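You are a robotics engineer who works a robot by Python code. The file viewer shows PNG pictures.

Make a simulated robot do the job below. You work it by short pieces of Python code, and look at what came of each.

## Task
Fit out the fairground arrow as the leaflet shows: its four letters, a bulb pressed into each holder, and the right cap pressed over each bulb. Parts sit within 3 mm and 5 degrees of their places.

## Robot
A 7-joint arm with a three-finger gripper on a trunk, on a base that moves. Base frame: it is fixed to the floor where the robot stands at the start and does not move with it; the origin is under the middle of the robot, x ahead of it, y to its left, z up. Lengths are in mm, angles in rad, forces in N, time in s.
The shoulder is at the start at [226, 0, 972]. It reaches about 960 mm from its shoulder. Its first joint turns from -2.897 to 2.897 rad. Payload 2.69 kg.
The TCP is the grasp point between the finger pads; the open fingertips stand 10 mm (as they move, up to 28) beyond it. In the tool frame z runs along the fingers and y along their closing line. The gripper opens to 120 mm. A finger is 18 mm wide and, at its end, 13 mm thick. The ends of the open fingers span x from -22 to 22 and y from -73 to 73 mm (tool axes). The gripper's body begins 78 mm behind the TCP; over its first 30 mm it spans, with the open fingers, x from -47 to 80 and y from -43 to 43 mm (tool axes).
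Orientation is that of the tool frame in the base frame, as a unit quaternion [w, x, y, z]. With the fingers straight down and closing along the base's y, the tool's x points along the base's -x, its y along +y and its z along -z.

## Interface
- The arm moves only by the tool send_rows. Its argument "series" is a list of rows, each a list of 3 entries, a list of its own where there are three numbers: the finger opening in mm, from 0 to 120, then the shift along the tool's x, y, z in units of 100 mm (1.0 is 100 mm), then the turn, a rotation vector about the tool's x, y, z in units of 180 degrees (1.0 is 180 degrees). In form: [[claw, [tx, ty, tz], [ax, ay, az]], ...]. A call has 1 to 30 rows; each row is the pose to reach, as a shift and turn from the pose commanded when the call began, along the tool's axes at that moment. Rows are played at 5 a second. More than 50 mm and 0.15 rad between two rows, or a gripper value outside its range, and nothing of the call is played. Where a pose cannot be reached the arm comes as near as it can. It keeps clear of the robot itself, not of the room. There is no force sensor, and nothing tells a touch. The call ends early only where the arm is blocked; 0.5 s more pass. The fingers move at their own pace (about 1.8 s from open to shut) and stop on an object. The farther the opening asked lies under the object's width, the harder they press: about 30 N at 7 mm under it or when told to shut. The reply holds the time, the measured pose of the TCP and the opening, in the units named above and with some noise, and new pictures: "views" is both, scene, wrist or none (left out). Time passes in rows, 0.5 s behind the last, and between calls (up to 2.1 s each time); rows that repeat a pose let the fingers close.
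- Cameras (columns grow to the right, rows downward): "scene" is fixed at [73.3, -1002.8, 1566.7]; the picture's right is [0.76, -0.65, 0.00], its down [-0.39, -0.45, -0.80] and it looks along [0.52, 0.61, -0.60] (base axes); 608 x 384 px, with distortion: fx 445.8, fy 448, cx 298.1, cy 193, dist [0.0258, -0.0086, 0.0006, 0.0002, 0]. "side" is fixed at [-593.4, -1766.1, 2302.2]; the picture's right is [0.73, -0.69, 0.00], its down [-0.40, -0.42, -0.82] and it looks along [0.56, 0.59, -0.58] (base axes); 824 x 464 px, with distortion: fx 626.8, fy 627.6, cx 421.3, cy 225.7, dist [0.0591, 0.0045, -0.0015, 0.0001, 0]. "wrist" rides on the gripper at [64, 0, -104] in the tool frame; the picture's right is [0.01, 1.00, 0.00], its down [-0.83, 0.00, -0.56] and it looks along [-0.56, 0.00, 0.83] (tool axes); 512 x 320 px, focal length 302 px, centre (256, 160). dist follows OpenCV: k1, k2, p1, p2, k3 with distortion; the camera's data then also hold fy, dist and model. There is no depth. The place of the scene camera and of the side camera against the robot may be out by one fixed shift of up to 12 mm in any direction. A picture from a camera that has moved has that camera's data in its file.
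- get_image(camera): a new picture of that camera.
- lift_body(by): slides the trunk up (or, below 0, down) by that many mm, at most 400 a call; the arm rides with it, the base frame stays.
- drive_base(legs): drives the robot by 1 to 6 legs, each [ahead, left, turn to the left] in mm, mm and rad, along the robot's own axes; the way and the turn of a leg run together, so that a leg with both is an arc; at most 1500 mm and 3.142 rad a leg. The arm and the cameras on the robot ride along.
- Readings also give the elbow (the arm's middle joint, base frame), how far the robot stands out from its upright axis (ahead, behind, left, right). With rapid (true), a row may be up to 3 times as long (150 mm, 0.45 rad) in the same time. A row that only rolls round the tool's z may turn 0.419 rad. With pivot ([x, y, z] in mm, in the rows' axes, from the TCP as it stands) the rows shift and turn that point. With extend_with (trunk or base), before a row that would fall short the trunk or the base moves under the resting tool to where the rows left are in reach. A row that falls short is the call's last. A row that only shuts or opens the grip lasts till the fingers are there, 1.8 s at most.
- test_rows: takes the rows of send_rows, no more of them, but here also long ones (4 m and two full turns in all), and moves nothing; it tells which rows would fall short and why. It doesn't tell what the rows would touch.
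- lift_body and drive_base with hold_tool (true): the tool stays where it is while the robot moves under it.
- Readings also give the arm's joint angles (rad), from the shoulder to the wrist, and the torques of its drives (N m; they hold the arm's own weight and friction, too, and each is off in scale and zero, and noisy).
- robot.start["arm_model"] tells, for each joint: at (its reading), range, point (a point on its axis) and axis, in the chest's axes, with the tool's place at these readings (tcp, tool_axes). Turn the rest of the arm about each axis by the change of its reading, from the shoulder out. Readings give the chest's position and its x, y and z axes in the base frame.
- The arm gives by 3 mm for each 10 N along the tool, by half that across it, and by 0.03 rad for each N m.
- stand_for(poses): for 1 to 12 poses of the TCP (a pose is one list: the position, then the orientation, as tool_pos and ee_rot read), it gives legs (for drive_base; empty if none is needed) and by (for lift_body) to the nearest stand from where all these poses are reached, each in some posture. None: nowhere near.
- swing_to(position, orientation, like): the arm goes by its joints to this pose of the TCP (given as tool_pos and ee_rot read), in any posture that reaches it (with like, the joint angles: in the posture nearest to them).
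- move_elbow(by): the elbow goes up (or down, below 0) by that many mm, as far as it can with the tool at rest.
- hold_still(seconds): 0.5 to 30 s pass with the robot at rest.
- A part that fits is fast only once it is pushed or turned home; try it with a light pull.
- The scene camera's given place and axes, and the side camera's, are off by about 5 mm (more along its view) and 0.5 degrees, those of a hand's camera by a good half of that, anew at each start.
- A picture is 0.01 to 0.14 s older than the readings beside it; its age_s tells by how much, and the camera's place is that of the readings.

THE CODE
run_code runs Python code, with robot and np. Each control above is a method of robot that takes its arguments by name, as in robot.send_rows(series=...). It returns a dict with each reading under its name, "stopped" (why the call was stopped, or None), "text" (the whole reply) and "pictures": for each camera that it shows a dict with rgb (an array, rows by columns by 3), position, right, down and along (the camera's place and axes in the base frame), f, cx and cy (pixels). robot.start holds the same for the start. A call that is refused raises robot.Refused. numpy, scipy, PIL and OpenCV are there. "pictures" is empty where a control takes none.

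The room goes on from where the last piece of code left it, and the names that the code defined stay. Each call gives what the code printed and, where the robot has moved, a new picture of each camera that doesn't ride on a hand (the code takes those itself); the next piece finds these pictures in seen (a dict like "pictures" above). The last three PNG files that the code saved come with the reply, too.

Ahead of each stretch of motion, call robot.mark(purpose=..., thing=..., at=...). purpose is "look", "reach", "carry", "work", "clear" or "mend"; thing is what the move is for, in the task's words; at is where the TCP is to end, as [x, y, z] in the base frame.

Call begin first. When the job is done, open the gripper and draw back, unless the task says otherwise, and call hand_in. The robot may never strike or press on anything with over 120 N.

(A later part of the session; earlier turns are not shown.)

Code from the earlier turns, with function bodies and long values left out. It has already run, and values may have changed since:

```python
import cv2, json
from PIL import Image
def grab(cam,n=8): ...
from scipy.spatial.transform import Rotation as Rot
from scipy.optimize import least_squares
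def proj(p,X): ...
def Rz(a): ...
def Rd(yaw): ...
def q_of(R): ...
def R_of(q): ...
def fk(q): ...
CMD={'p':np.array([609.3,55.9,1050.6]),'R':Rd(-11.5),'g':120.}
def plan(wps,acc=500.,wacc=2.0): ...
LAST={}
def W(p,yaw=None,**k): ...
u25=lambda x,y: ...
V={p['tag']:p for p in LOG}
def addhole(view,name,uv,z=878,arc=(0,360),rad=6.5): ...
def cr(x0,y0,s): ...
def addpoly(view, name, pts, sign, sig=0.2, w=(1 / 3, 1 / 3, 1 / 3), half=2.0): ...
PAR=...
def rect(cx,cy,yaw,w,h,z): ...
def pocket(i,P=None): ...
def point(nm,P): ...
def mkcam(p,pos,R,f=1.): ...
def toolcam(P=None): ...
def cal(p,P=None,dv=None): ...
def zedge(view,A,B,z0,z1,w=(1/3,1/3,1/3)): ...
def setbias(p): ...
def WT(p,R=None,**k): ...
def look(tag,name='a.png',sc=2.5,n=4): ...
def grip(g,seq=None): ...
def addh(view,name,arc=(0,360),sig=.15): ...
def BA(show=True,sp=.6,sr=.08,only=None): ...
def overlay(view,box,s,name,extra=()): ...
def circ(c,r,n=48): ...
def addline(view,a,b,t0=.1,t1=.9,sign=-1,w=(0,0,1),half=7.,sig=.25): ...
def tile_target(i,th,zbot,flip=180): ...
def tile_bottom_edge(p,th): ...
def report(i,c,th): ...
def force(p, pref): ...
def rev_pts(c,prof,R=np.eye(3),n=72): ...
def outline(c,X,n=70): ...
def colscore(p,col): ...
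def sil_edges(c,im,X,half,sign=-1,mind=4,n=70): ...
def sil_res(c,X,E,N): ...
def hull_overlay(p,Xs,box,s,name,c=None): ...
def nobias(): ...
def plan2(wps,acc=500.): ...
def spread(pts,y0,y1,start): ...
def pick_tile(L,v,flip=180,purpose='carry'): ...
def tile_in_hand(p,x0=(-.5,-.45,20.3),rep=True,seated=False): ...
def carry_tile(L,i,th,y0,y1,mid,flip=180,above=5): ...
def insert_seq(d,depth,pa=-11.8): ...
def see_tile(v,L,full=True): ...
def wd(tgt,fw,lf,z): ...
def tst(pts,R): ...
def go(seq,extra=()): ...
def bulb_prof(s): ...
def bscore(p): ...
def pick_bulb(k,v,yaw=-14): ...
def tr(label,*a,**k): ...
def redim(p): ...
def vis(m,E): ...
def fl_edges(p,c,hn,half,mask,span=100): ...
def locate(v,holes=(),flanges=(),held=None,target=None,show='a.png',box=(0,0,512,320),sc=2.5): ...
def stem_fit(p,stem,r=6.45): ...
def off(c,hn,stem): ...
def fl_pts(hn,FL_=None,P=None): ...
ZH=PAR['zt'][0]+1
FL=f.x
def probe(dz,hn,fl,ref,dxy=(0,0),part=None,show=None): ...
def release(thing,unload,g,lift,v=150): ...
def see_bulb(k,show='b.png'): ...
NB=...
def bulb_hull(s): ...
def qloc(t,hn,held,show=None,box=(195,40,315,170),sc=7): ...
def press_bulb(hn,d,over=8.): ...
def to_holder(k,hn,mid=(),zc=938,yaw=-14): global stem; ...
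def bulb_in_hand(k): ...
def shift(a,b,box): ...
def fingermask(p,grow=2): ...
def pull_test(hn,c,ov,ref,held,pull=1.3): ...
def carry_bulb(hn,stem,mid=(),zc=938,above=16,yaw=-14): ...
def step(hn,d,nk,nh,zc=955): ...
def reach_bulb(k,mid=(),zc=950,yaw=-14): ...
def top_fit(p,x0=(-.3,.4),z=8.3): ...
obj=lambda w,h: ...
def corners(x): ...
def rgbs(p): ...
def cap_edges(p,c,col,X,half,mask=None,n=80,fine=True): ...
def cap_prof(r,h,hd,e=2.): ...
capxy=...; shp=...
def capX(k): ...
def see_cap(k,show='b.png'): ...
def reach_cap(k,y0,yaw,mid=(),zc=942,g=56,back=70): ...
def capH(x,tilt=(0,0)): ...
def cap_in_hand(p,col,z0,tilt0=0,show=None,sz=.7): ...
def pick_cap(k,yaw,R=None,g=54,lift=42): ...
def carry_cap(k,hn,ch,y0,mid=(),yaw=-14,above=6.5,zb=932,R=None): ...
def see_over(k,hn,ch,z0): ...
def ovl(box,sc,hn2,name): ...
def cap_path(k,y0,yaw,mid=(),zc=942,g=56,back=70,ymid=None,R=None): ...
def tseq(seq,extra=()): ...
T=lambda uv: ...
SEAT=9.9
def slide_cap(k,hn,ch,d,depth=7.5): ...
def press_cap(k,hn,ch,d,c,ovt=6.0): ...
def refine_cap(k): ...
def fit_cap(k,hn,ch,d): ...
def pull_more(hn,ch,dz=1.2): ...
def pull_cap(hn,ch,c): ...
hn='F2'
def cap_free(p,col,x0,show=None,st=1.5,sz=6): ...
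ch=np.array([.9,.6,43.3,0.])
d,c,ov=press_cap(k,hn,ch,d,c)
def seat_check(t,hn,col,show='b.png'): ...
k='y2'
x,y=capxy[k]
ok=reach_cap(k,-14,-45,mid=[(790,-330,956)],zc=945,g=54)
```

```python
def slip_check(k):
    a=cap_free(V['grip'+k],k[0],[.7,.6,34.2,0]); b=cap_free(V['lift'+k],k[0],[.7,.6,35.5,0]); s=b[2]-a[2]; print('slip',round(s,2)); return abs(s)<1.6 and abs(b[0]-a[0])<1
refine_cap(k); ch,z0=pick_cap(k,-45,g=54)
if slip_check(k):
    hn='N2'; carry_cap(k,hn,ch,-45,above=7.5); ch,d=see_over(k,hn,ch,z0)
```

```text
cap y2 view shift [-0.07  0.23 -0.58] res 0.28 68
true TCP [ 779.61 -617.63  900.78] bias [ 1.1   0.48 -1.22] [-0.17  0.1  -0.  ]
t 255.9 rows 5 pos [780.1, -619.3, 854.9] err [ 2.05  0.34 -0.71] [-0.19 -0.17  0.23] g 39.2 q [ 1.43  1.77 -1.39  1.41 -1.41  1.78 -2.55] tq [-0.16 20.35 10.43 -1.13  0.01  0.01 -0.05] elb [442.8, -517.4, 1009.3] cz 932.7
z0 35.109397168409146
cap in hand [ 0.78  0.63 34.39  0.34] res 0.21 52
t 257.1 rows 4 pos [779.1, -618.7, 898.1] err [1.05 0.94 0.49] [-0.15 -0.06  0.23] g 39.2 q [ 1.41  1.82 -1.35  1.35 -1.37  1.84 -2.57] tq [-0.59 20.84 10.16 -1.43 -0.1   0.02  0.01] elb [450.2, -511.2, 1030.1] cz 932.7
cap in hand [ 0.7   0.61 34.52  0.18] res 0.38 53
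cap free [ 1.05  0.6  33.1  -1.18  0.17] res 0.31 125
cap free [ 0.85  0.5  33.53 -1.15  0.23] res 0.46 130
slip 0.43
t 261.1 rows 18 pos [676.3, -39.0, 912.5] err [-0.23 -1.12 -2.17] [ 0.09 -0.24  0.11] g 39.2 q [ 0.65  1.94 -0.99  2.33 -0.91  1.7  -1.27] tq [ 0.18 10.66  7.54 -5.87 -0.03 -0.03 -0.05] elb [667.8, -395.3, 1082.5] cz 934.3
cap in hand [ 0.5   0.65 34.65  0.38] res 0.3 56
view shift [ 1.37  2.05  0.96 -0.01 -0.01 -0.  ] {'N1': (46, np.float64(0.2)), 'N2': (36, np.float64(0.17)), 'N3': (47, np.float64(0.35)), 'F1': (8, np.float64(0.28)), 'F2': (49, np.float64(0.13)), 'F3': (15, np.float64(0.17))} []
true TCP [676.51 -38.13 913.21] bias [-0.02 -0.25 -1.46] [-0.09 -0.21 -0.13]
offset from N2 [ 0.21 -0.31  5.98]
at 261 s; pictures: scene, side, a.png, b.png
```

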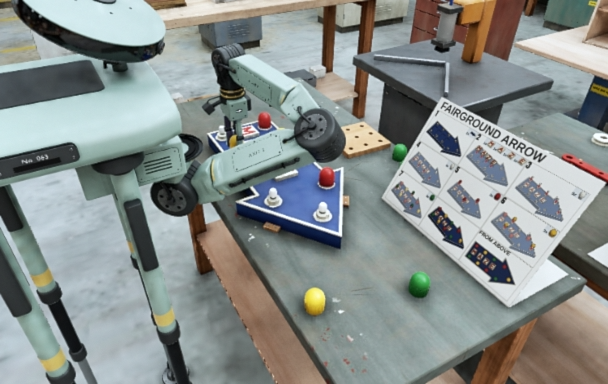

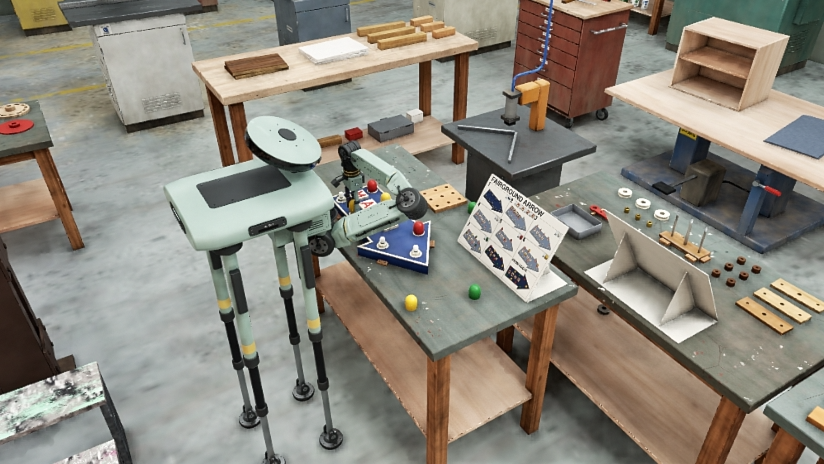

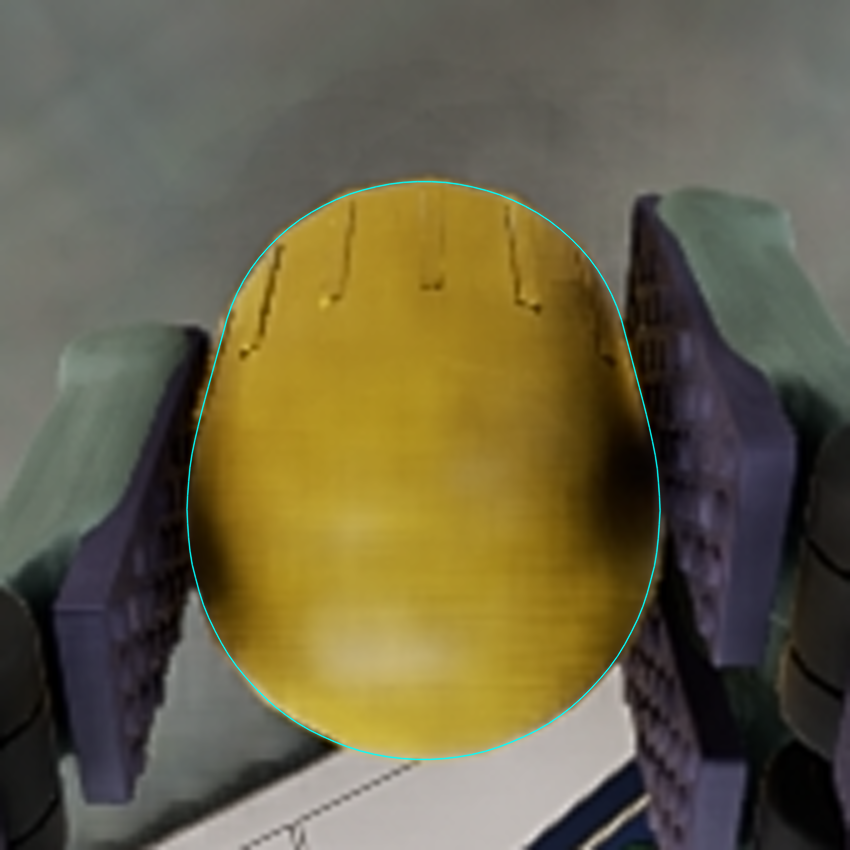

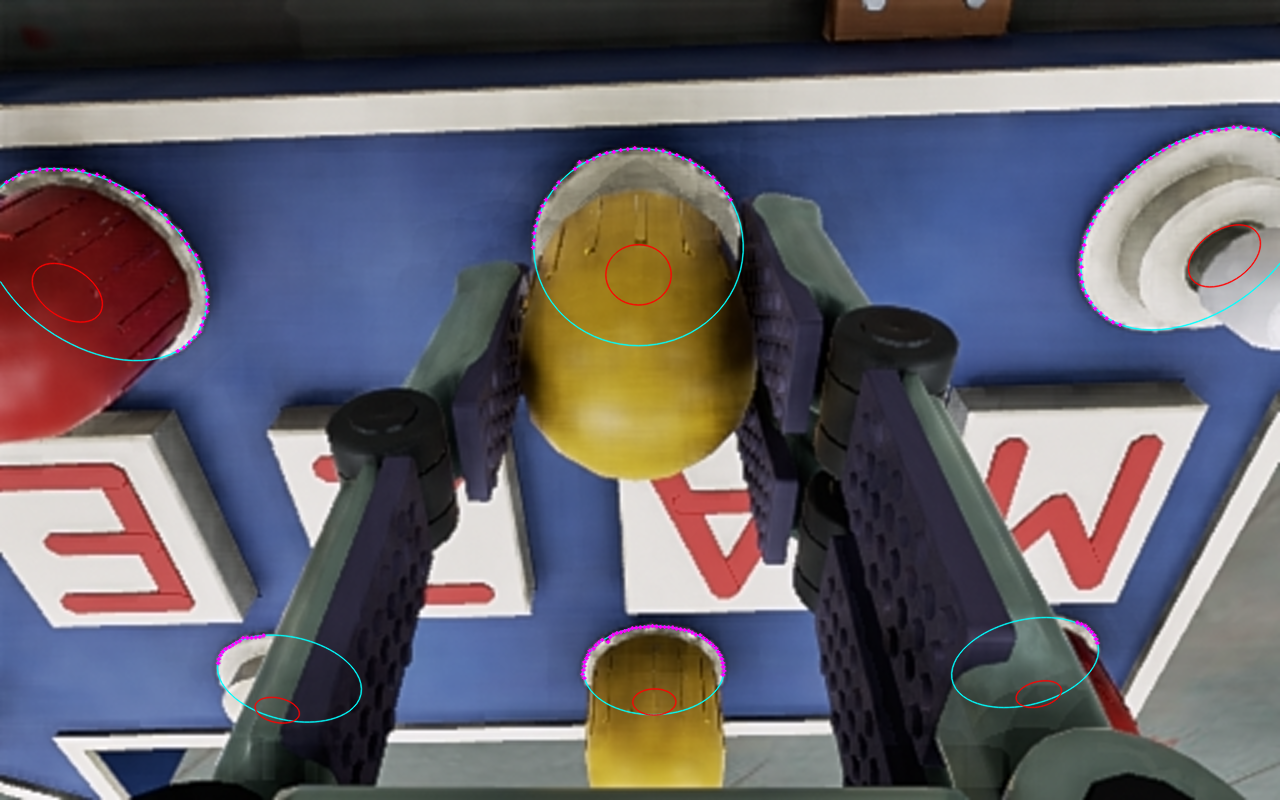

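```python
c=cal(V['capN2']); pp=grab('wrist',16)
def ovl2(pp,c,box,sc,hn2,name):
    x0,y0,x1,y1=box; im=cv2.resize(pp['rgb'][y0:y1,x0:x1],None,fx=sc,fy=sc,interpolation=cv2.INTER_CUBIC); T=lambda uv:np.round(((uv-[x0,y0]+.5)*sc-.5)*16).astype(np.int32)
    im2=im.copy()
    for (z,rr,col) in [(ZH-SEAT,20.2,(0,255,0)),(ZH-SEAT+3,20.2,(255,0,0)),(860.75,FL[0],(0,255,255))]:
        cv2.polylines(im2,[T(proj(c,circ(np.r_[PAR['h'+hn2],z],rr)))],True,col,1,cv2.LINE_AA,4)
    Image.fromarray(np.hstack([im,im2])).save(name)
ovl2(pp,c,(225,240,300,320),10,'F2','a.png'); ovl2(pp,c,(0,55,95,165),8,'N3','b.png')
```

```text
at 261 s; pictures: a.png, b.png
```

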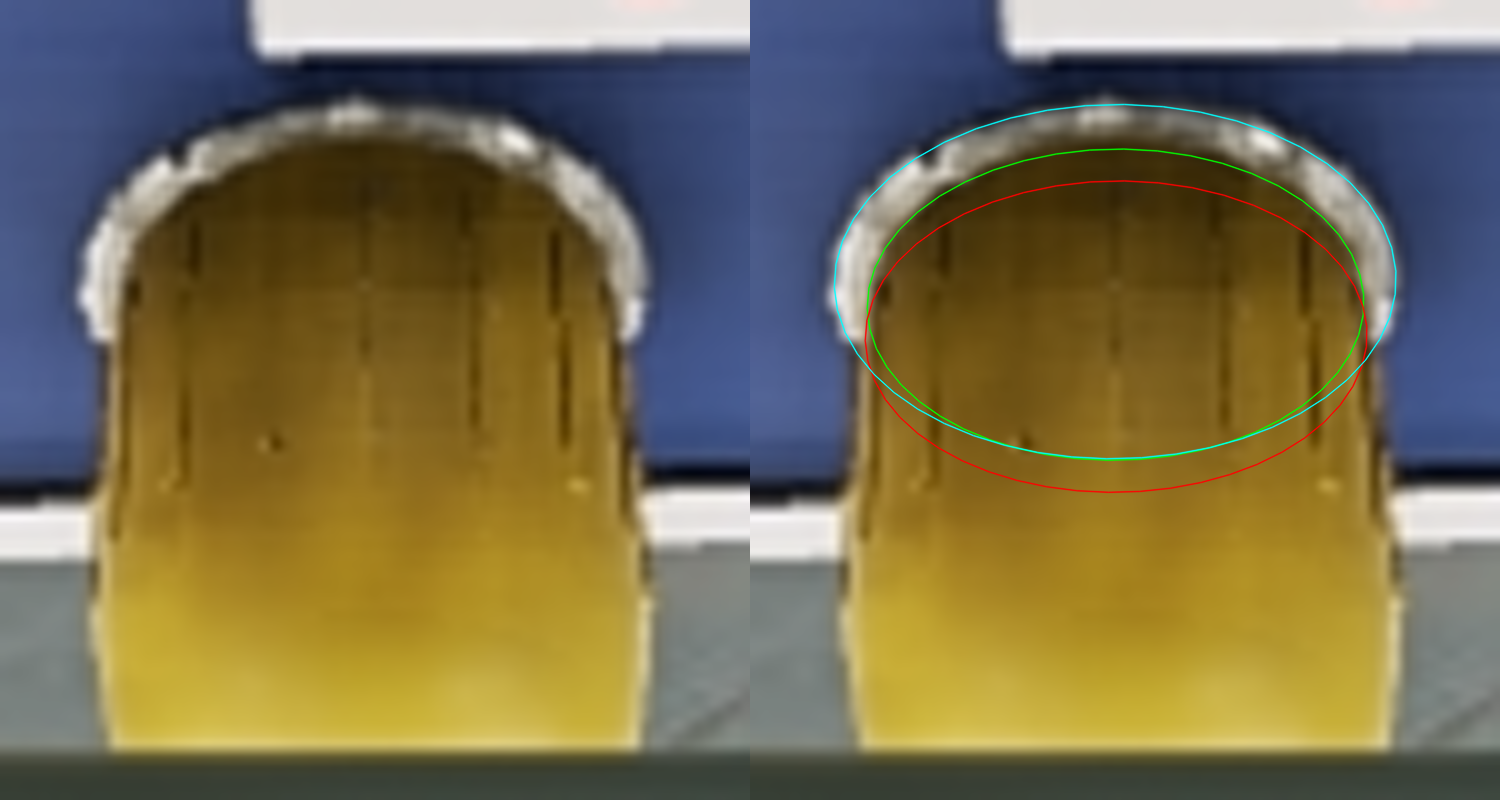

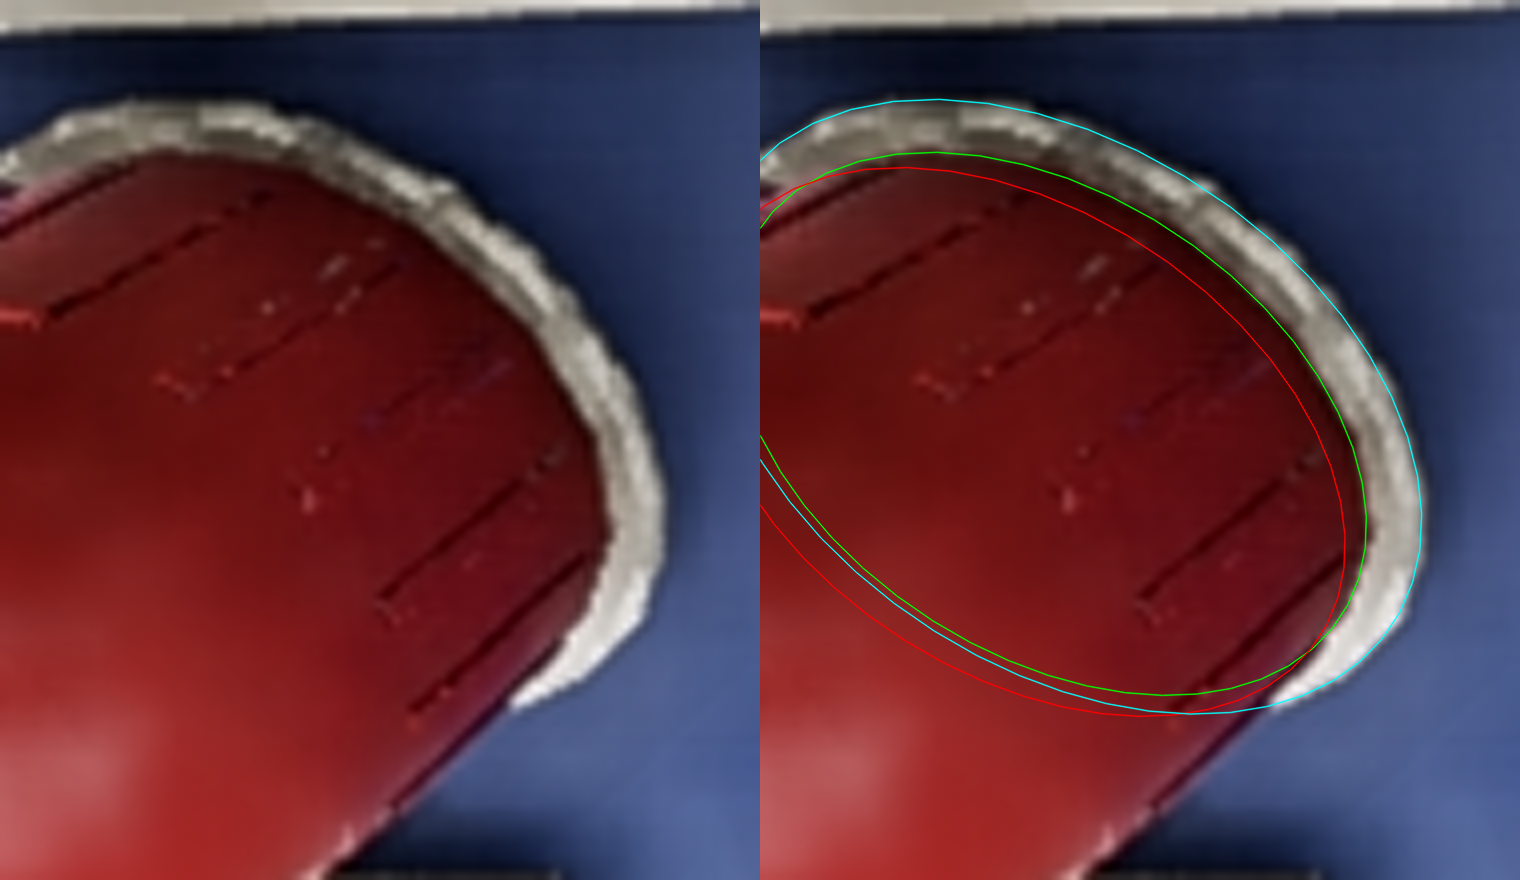

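```python
def fit_cap(k,hn,ch,d):
    d,F,c=slide_cap(k,hn,ch,d)
    if d[2]>-3.5 or F[2]>9: print('NOT ON'); return False
    d,c,ov=press_cap(k,hn,ch,d,c)
    if d[2]>-8.6: print('NOT HOME'); return False
    mv,F=pull_cap(hn,ch,c); return abs(mv[2])<.25 and F[2]<-1.5
print(fit_cap(k,hn,ch,d))
```

```text
t 262.1 rows 3 pos [676.8, -37.7, 898.6] err [ 0.45 -0.09 -2.59] [-0.01 -0.11  0.11] g 39.2 q [ 0.65  1.93 -1.02  2.35 -0.94  1.67 -1.26] tq [-0.08 10.85  7.53 -5.45 -0.08 -0.1  -0.03] elb [670.5, -394.7, 1079.4] cz 934.3
offset from N2 [ 0.02  0.85 -8.18]
F [ 0.69 -0.38  0.53] over -2.14
t 262.9 rows 3 pos [677.5, -38.3, 897.7] err [ 1.16 -0.09  6.37] [-0.03 -0.23  0.11] g 39.2 q [ 0.65  1.92 -1.03  2.36 -0.94  1.67 -1.26] tq [ 0.46  8.98  1.79  0.36  0.21 -0.02 -0.02] elb [673.0, -393.7, 1075.0] cz 933.8
offset from N2 [-0.21 -0.12 -9.36]
over 6.5373020916727 6.365443505012649 F [ 2.61  1.37 23.82]
cap in hand [ 5.7   0.64 28.85  0.82] res 0.28 50
pull: read moved [0. 0. 0.] seen [0.03 0.05 0.04] over -2.8 F [ 0.7  -0.18 -3.6 ] g 39.2
offset from N2 [-0.22 -0.09 -9.32]
True
at 264 s; pictures: scene, side, a.png
```

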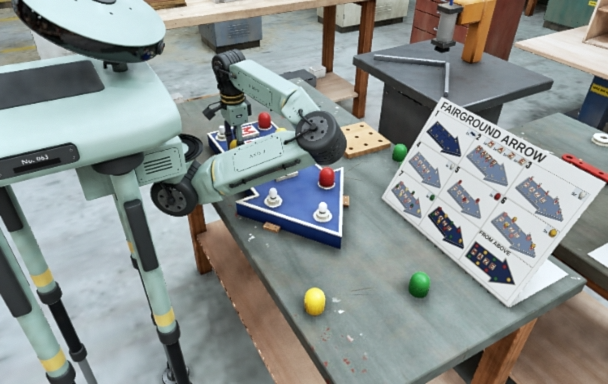

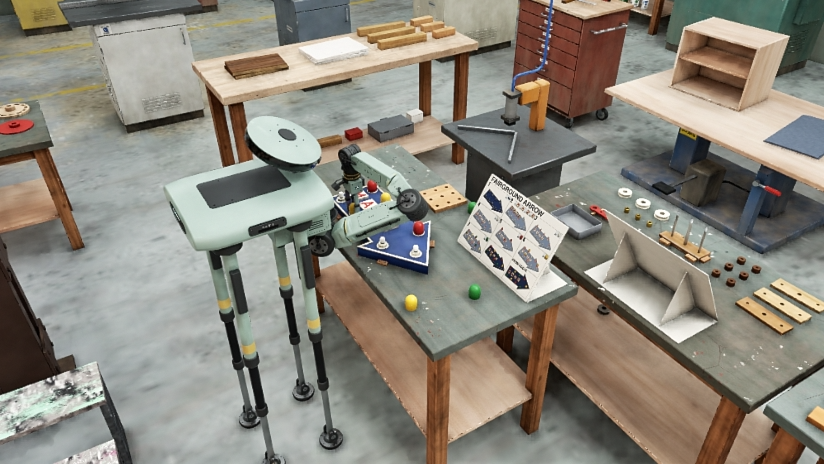

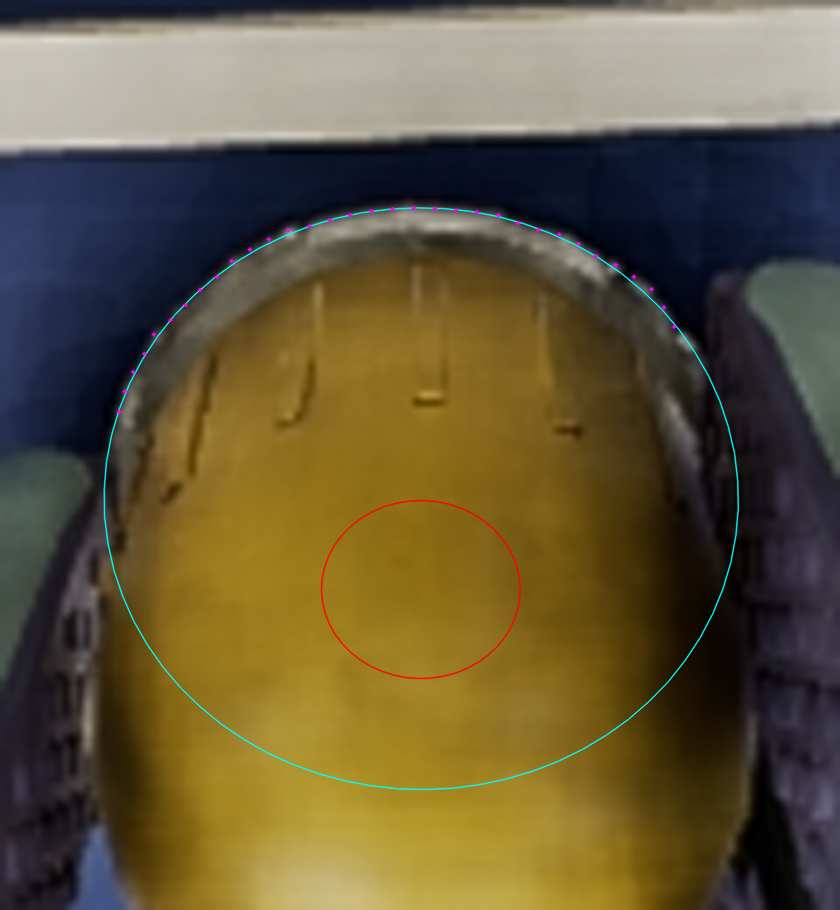

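```python
release('yellow cap',-1.8,54,51); p=look('relN2','a.png'); seat_check('relN2','N2','y',None)
k='y1'; ok=reach_cap(k,-14,-45,mid=[(640,-300,956)],zc=942,g=54); print(ok)
```

```text
t 265.6 rows 5 pos [675.6, -38.9, 948.2] err [-0.74 -0.69 -1.5 ] [-0.03 -0.23  0.11] g 54.0 q [ 0.65  1.97 -0.92  2.26 -0.85  1.76 -1.28] tq [-0.78 11.54  6.75 -6.2  -0.04 -0.03 -0.04] elb [665.3, -389.1, 1088.9] cz 933.9
seat N2 [-0.74  0.08  3.21 -0.38 -0.39] res 0.28 122
Traceback (most recent call last):
  File "code119", line 2, in <module>
    k='y1'; ok=reach_cap(k,-14,-45,mid=[(640,-300,956)],zc=942,g=54); print(ok)
               ~~~~~~~~~^^^^^^^^^^^^^^^^^^^^^^^^^^^^^^^^^^^^^^^^^^^^
  File "code85", line 17, in reach_cap
    r=go(seq,[(np.array([x,y,852.]),Rd(yaw),g)]); p=look('hov'+k,None); return see_cap(k)
  File "code46", line 5, in go
    if 'every row' not in t: raise RuntimeError('not played: '+t)
                             ^^^^^^^^^^^^^^^^^^^^^^^^^^^^^^^^^^^^
RuntimeError: not played: would fall short: row 12, 13, 14, 15, 16 (row 12: the arm would meet the robot's body; short by 7.0 mm and 0.0 rad; another posture of the arm reaches the last pose; with extend_with the robot looks for a place from which the rows are in reach)
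at 266 s; pictures: scene, side, a.png
```

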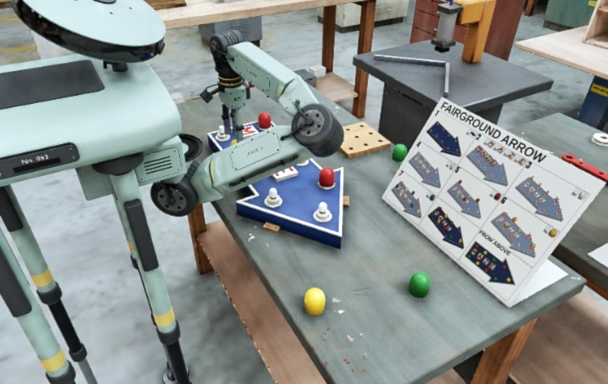

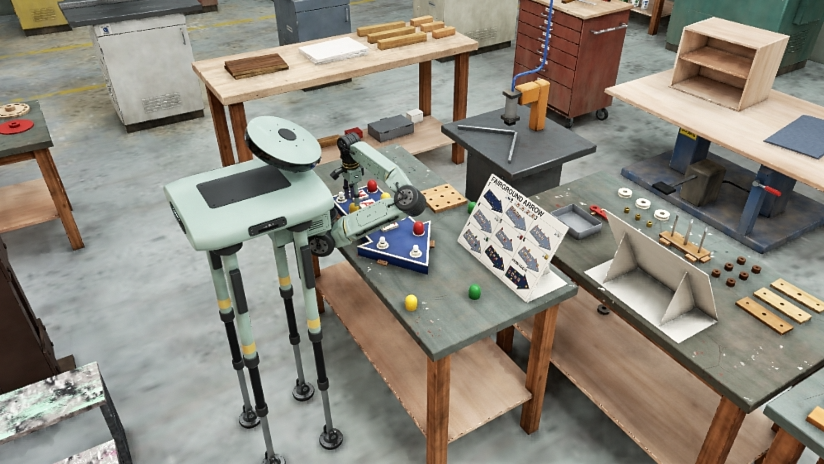

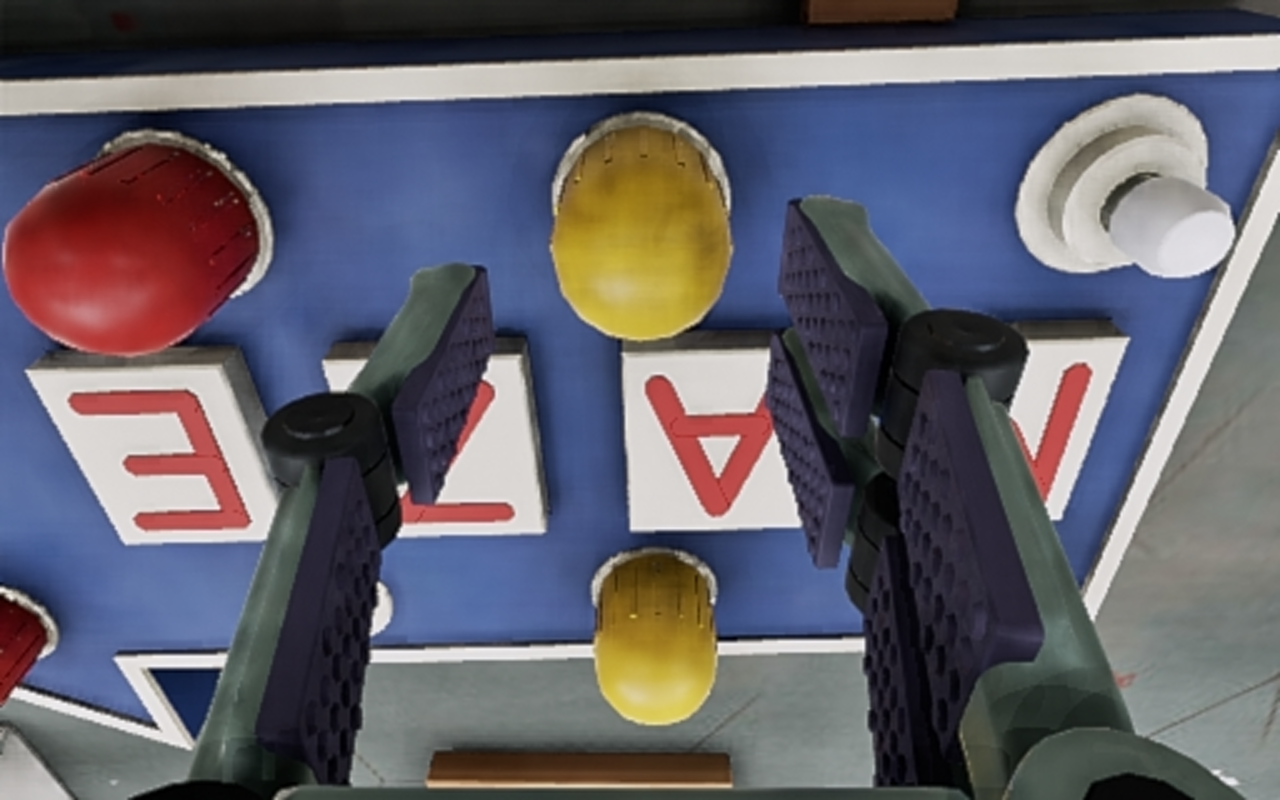

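```python
x,y=capxy[k]
for yaw in (-25,-35,-55,-70,-90):
  for mid in ([(640,-300,956)],[(680,-420,956)],[(660,-520,956)]):
    seq=cap_path(k,-14,yaw,mid,942,54); print(yaw,mid,tseq(seq,[(np.array([x,y,852.]),Rd(yaw),54)]))
print(LAST['r']['text'])
def quat(R): q=Rot.from_matrix(R).as_quat(); return [q[3],q[0],q[1],q[2]]
print(robot.stand_for(poses=[[x,y,855]+quat(Rd(-45)),[674,-404,900]+quat(Rd(-14))]))
```

```text
-25 [(640, -300, 956)] ("would fall short: row 12, 13, 14, 15, 16 (row 12: the arm would meet the robot's body; short by 7.0 mm and 0.0 rad; another posture of the arm reaches the last pose; with extend_with the robot looks for a place from which the rows", 16)
-25 [(680, -420, 956)] ("would fall short: row 14, 15, 16, 17 (row 14: the arm would meet the robot's body; short by 5.0 mm and 0.0 rad; another posture of the arm reaches the last pose; with extend_with the robot looks for a place from which the rows are", 17)
-25 [(660, -520, 956)] ("would fall short: row 16, 17, 18 (row 16: the arm would meet the robot's body; short by 20.0 mm and 0.0 rad; another posture of the arm reaches the last pose; with extend_with the robot looks for a place from which the rows are in", 18)
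-35 [(640, -300, 956)] ("would fall short: row 12, 13, 14, 15, 16 (row 12: the arm would meet the robot's body; short by 10.0 mm and 0.0 rad; another posture of the arm reaches the last pose; with extend_with the robot looks for a place from which the row", 16)
-35 [(680, -420, 956)] ("would fall short: row 14, 15, 16, 17 (row 14: the arm would meet the robot's body; short by 10.0 mm and 0.0 rad; another posture of the arm reaches the last pose; with extend_with the robot looks for a place from which the rows ar", 17)
-35 [(660, -520, 956)] ("would fall short: row 16, 17, 18 (row 16: the arm would meet the robot's body; short by 20.0 mm and 0.0 rad; another posture of the arm reaches the last pose; with extend_with the robot looks for a place from which the rows are in", 18)
-55 [(640, -300, 956)] ("would fall short: row 12, 13, 14, 15, 16 (row 12: the arm would meet the robot's body; short by 8.0 mm and 0.017 rad; another posture of the arm reaches the last pose; with extend_with the robot looks for a place from which the ro", 16)
-55 [(680, -420, 956)] ("would fall short: row 14, 15, 16, 17 (row 14: the arm would meet the robot's body; short by 9.0 mm and 0.017 rad; another posture of the arm reaches the last pose; with extend_with the robot looks for a place from which the rows a", 17)
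-55 [(660, -520, 956)] ("would fall short: row 16, 17, 18 (row 16: the arm would meet the robot's body; short by 20.0 mm and 0.0 rad; another posture of the arm reaches the last pose; with extend_with the robot looks for a place from which the rows are in", 18)
-70 [(640, -300, 956)] ("would fall short: row 12, 13, 14, 15, 16 (row 12: the arm would meet the robot's body; short by 8.0 mm and 0.017 rad; another posture of the arm reaches the last pose; with extend_with the robot looks for a place from which the ro", 16)
-70 [(680, -420, 956)] ("would fall short: row 14, 15, 16, 17 (row 14: the arm would meet the robot's body; short by 10.0 mm and 0.017 rad; another posture of the arm reaches the last pose; with extend_with the robot looks for a place from which the rows ", 17)
-70 [(660, -520, 956)] ("would fall short: row 16, 17, 18 (row 16: the arm would meet the robot's body; short by 20.0 mm and 0.0 rad; another posture of the arm reaches the last pose; with extend_with the robot looks for a place from which the rows are in", 18)
-90 [(640, -300, 956)] ("would fall short: row 12, 13, 14, 15, 16 (row 12: the arm would meet the robot's body; short by 18.0 mm and 0.052 rad; another posture of the arm reaches the last pose; with extend_with the robot looks for a place from which the r", 16)
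-90 [(680, -420, 956)] ("would fall short: row 14, 15, 16, 17 (row 14: the arm would meet the robot's body; short by 7.0 mm and 0.017 rad; another posture of the arm reaches the last pose; with extend_with the robot looks for a place from which the rows a", 17)
-90 [(660, -520, 956)] ("would fall short: row 16, 17, 18 (row 16: the arm would meet the robot's body; short by 21.0 mm and 0.0 rad; another posture of the arm reaches the last pose; with extend_with the robot looks for a place from which the rows are in", 18)
clock: 265.6
tool_pos: [675.6, -38.9, 948.2]
ee_rot: [0.002, 0.121, 0.993, 0.0]
grip_width: 54.0
joint angles: [0.648, 1.967, -0.918, 2.26, -0.846, 1.758, -1.281]
joint torques: [-0.78, 11.54, 6.75, -6.2, -0.04, -0.03, -0.04]
elbow: [665.3, -389.1, 1088.9]
joints allow a turn about the tool's z of: [4.363, -1.92]
trunk travel left (down, up): [-510.0, 103.0]
robot x, y, heading: [208.4, -121.3, -0.203]
stands out: [575.0, 306.0, 306.0, 306.0]
chest position: [332.2, -144.7, 933.9]
chest axes: [[0.9797, -0.2005, 0.0], [0.2005, 0.9797, 0.0], [0.0, 0.0, 1.0]]
{'stopped': None, 'text': 'legs: []\nby: 0.0', 'legs': [], 'by': 0.0, 'pictures': {}}
at 266 s; pictures: scene, side
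```

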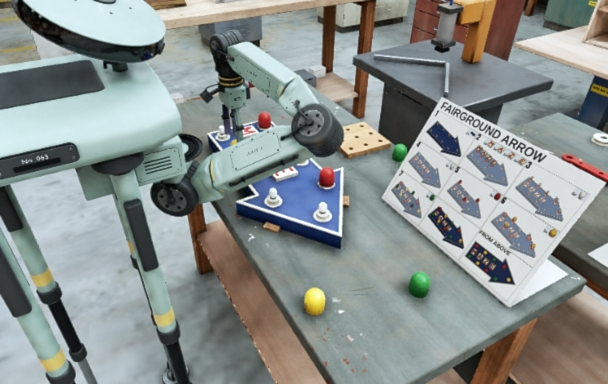

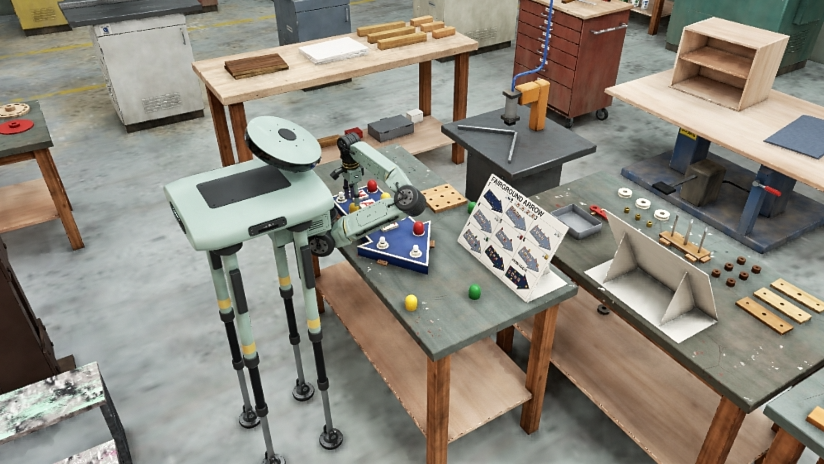

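```python
B=np.array([208.4,-121.3,0])
def rotp(p,a): return B+Rz(np.degrees(a))@(np.array(p,float)-B)
for dl in (.12,.18,.24,.3,.36):
    a=np.degrees(dl); x,y=capxy['y1']; t=rotp([x,y,0],dl)
    for yaw in (-45,):
        P=CMD['p']; dd=(t-P)[:2]; dd/=np.linalg.norm(dd)
        seq=plan([W([t[0]-dd[0]*42,t[1]-dd[1]*42,935],yaw+a,g=54,r=45),W([t[0],t[1],902],g=54)])
        print(dl,t[:2],tseq(seq,[(np.array([t[0],t[1],850.]),Rd(yaw+a),54)]))
for t in ('hovy2','hovr2','hovr1','capN3'): print(t,V[t]['tp'],V[t]['q'])
```

```text
0.12 [ 547.79 -534.56] ('every row is in reach', 15)
0.18 [ 571.96 -513.46] ('every row is in reach', 14)
0.24 [ 594.82 -490.96] ('every row is in reach', 14)
0.3 [ 616.29 -467.12] ('every row is in reach', 13)
0.36 [ 636.3  -442.04] ('every row is in reach', 13)
hovy2 [ 781.2 -617.3  901.3] [ 1.41  1.83 -1.35  1.34 -1.36  1.84 -2.57]
hovr2 [ 773.6 -749.4  900.1] [ 1.17  1.85 -1.51  0.63 -1.45  1.83 -2.96]
hovr1 [ 569.2 -512.4  899.4] [ 2.08  1.81 -1.13  2.08 -1.14  1.82 -2.63]
capN3 [ 652.3 -155.1  912.4] [ 1.2   1.94 -0.86  2.46 -0.79  1.68 -1.66]
at 266 s; pictures: scene, side
```

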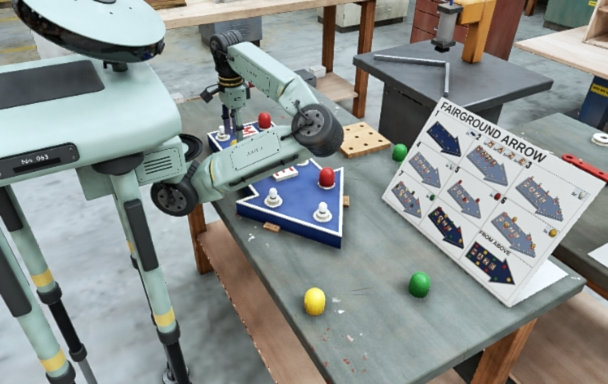

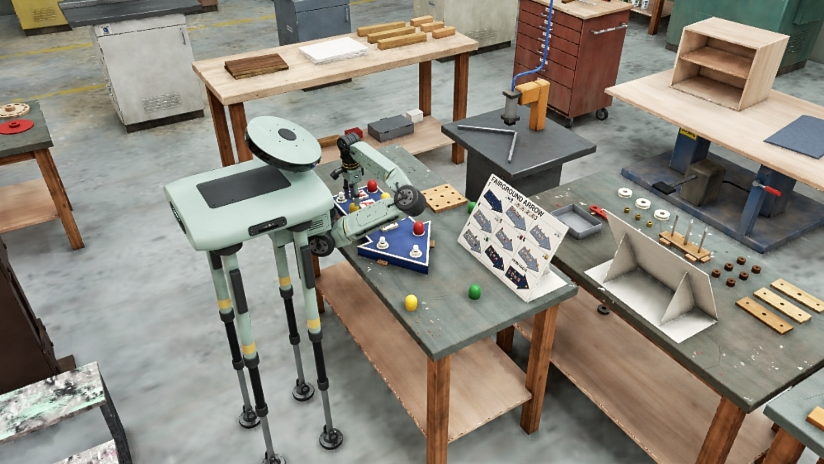

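```python
x,y=capxy['y1']; robot.mark(purpose='reach',thing='yellow cap',at=[float(x),float(y),855])
r0=LAST['r']; r=robot.drive_base(legs=[[0,0,-0.17]]); print(r['text']); LAST['r']=r
R_a=R_of(r0['ee_rot']); R_b=R_of(r['ee_rot']); print(np.degrees(Rot.from_matrix(R_b@R_a.T).as_rotvec()))
b0=np.array(r0['robot x, y, heading']); b1=np.array(r['robot x, y, heading']); a=np.degrees(b1[2]-b0[2])
pn=np.r_[b1[:2],0]+Rz(a)@(CMD['p']-np.r_[b0[:2],0]); print(a,pn,np.array(r['tool_pos'])-pn)
```

```text
clock: 266.8
tool_pos: [682.8, -117.9, 947.6]
ee_rot: [0.002, 0.203, 0.979, 0.0]
grip_width: 54.0
joint angles: [0.648, 1.967, -0.92, 2.26, -0.846, 1.758, -1.281]
joint torques: [-0.67, 11.4, 6.82, -6.07, -0.04, 0.1, -0.02]
elbow: [612.9, -462.2, 1093.3]
trunk travel left (down, up): [-511.0, 102.0]
robot x, y, heading: [209.6, -116.9, -0.371]
stands out: [575.0, 306.0, 306.0, 306.0]
chest position: [325.8, -166.0, 933.8]
chest axes: [[0.9324, -0.3615, 0.0], [0.3615, 0.9324, 0.0], [0.0, 0.0, 1.0]]
[ 0.02 -0.   -9.53]
-9.62569095819783 [ 684.85 -113.22  949.7 ] [-2.05 -4.68 -2.1 ]
at 267 s; pictures: scene, side
```

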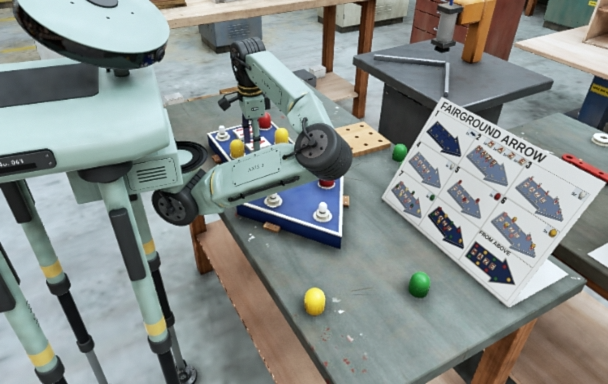

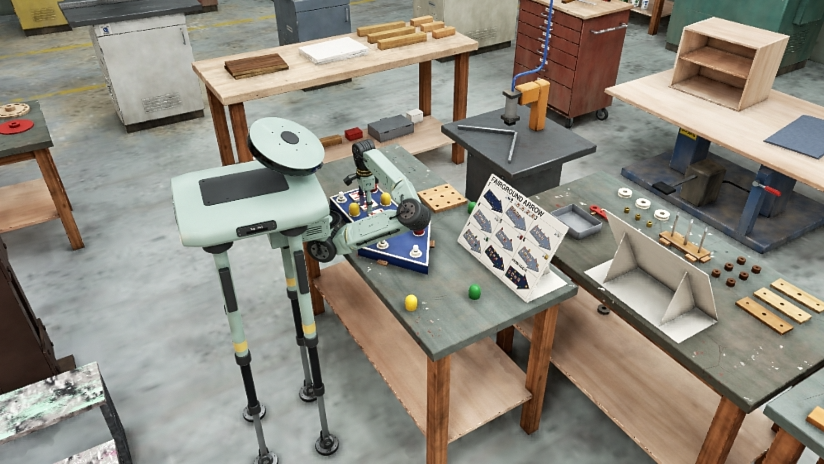

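```python
CMD['p']=np.array(r['tool_pos'])+[.5,.5,1.]; CMD['R']=Rd(-23.53)
p=look('turn',None); c=locate('turn',flanges=['N2','N3','F2','F3'],show='a.png'); print(c['TP'],p['tp'])
def force(p,pref):
    P,Rc,pts,axs=fk(p['q']); J=np.cross(axs,P-pts)/1000; F=np.linalg.lstsq(J,-(p['tq']-pref['tq']),rcond=None)[0]; return Rz(-21.2)@F
k='y1'; ok=reach_cap(k,-23.53,-45,mid=[(630,-310,954)],zc=942,g=54); print(ok)
```

```text
view shift [-0.34  1.4   0.23  0.03  0.03 -0.  ] {'N2': (23, np.float64(0.17)), 'N3': (51, np.float64(0.23)), 'F3': (49, np.float64(0.1))} []
[ 682.02 -117.79  948.15] [ 682.8 -117.9  947.6]
t 269.9 rows 13 pos [496.5, -573.4, 899.9] err [ 0.62 -1.19 -2.1 ] [-0.13 -0.32 -0.18] g 54.0 q [ 2.09  1.82 -1.15  2.06 -1.14  1.8  -2.64] tq [-0.58 14.62  9.42 -3.44 -0.13 -0.11  0.01] elb [170.4, -447.5, 1036.2] cz 935.0
cap y1 view shift [ 1.97  1.29 -1.59] res 0.31 68
True
at 270 s; pictures: scene, side, a.png, b.png
```

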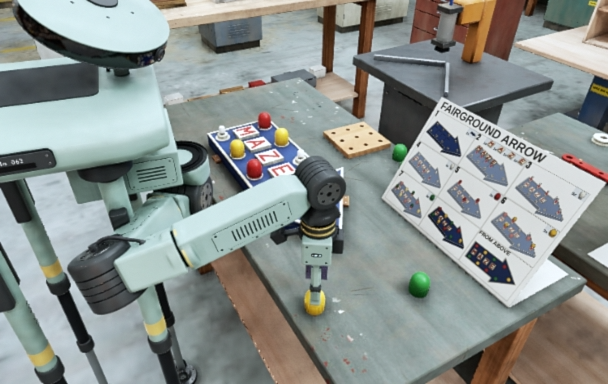

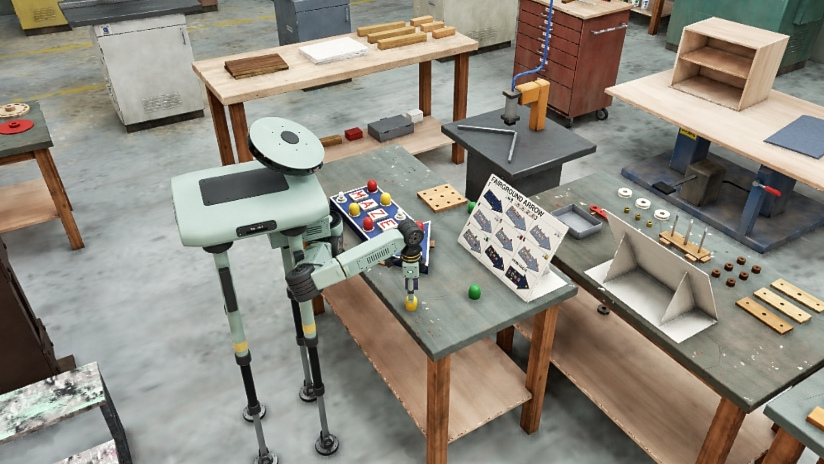

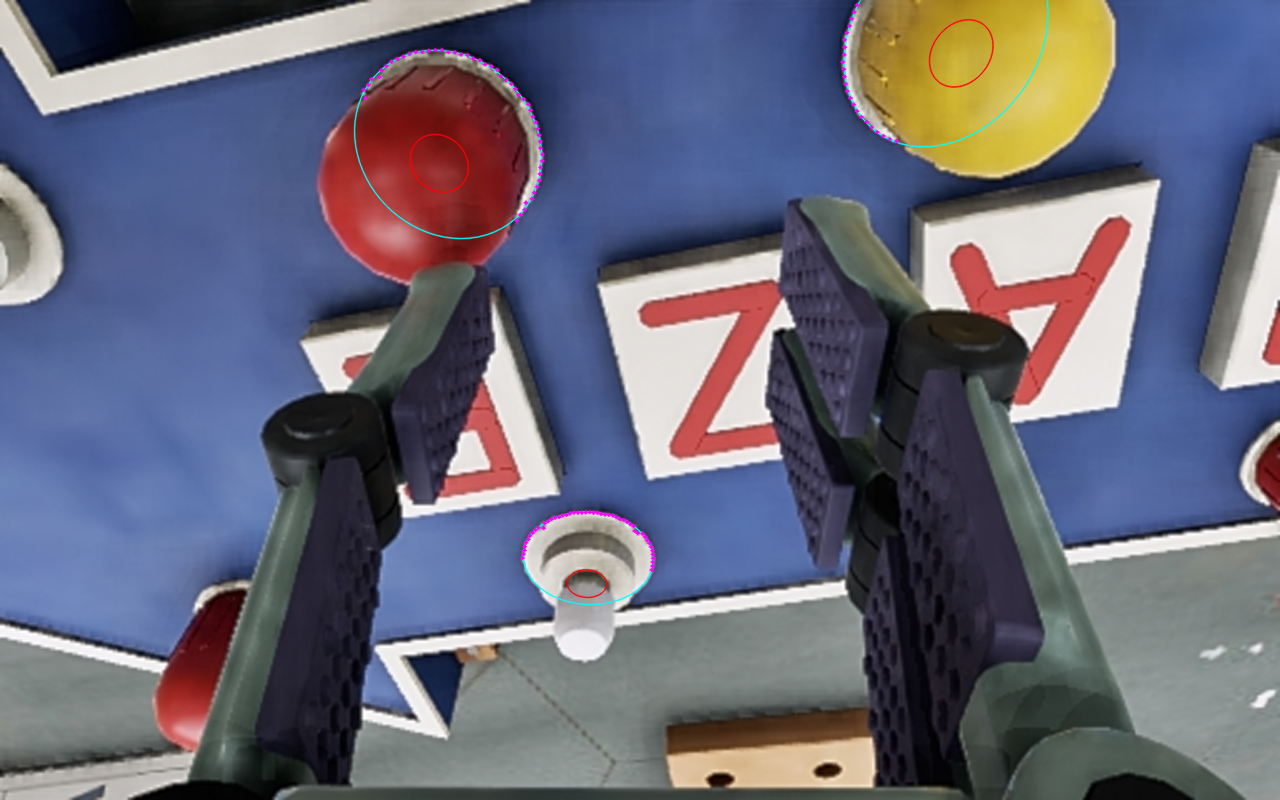

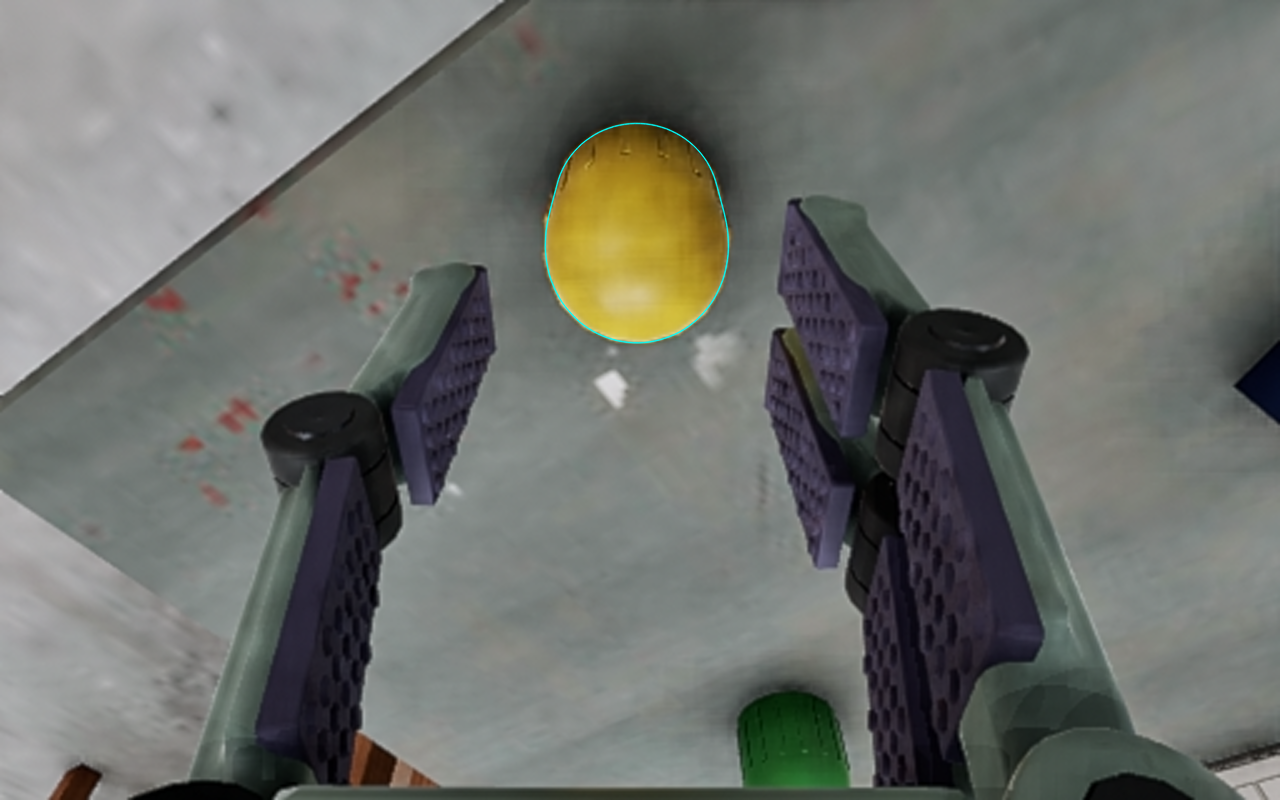

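```python
refine_cap(k); ch,z0=pick_cap(k,-45,g=54)
if slip_check(k):
    hn='T'; print(NB[hn]); carry_cap(k,hn,ch,-45,yaw=-22,above=7.5); ch,d=see_over(k,hn,ch,z0)
```

```text
cap y1 view shift [ 0.32  0.19 -1.63] res 0.32 69
true TCP [ 494.67 -574.69  899.62] bias [-1.21 -2.48 -2.38] [-0.19 -0.38 -0.36]
t 272.0 rows 5 pos [496.3, -573.0, 853.1] err [ 1.19 -1.55 -3.09] [-0.13 -0.32 -0.18] g 39.3 q [ 2.09  1.72 -1.2   2.13 -1.24  1.78 -2.62] tq [-0.1  14.76  8.98 -2.71  0.01 -0.04 -0.04] elb [166.8, -449.5, 998.9] cz 931.3
z0 33.735608608833445
cap in hand [ 1.09 -0.19 33.79 -0.01] res 0.2 52
t 273.2 rows 4 pos [495.1, -573.2, 898.0] err [-0.01 -1.75 -0.19] [-0.18 -0.42 -0.28] g 39.3 q [ 2.08  1.79 -1.14  2.07 -1.16  1.82 -2.63] tq [-0.46 14.55  8.79 -3.48 -0.03  0.08 -0.09] elb [170.6, -445.1, 1029.9] cz 936.0
cap in hand [ 0.98 -0.16 33.95 -0.04] res 0.25 58
cap free [ 1.24  0.05 33.   -0.93 -0.2 ] res 0.31 132
cap free [ 1.03 -0.09 33.27 -1.06  0.25] res 0.31 131
slip 0.26
(('T', 'F4'),)
t 275.6 rows 10 pos [674.8, -404.1, 912.0] err [-0.39  0.56 -2.1 ] [ 0.18 -0.27 -0.04] g 39.3 q [ 1.52  1.91 -1.08  2.2  -1.    1.74 -2.32] tq [-0.03 11.89  8.39 -4.82 -0.03 -0.1  -0.09] elb [345.3, -528.8, 1070.3] cz 933.4
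cap in hand [ 1.01 -0.11 33.86 -0.04] res 0.23 55
view shift [-0.66  2.37  1.03  0.01 -0.02 -0.02] {'T': (40, np.float64(0.19)), 'F4': (41, np.float64(0.22))} []
true TCP [ 674.01 -404.03  911.96] bias [-1.17  0.62 -2.14] [ 0.03 -0.15 -0.27]
offset from T [-1.08  0.68  5.4 ]
at 276 s; pictures: scene, side, a.png, b.png
```

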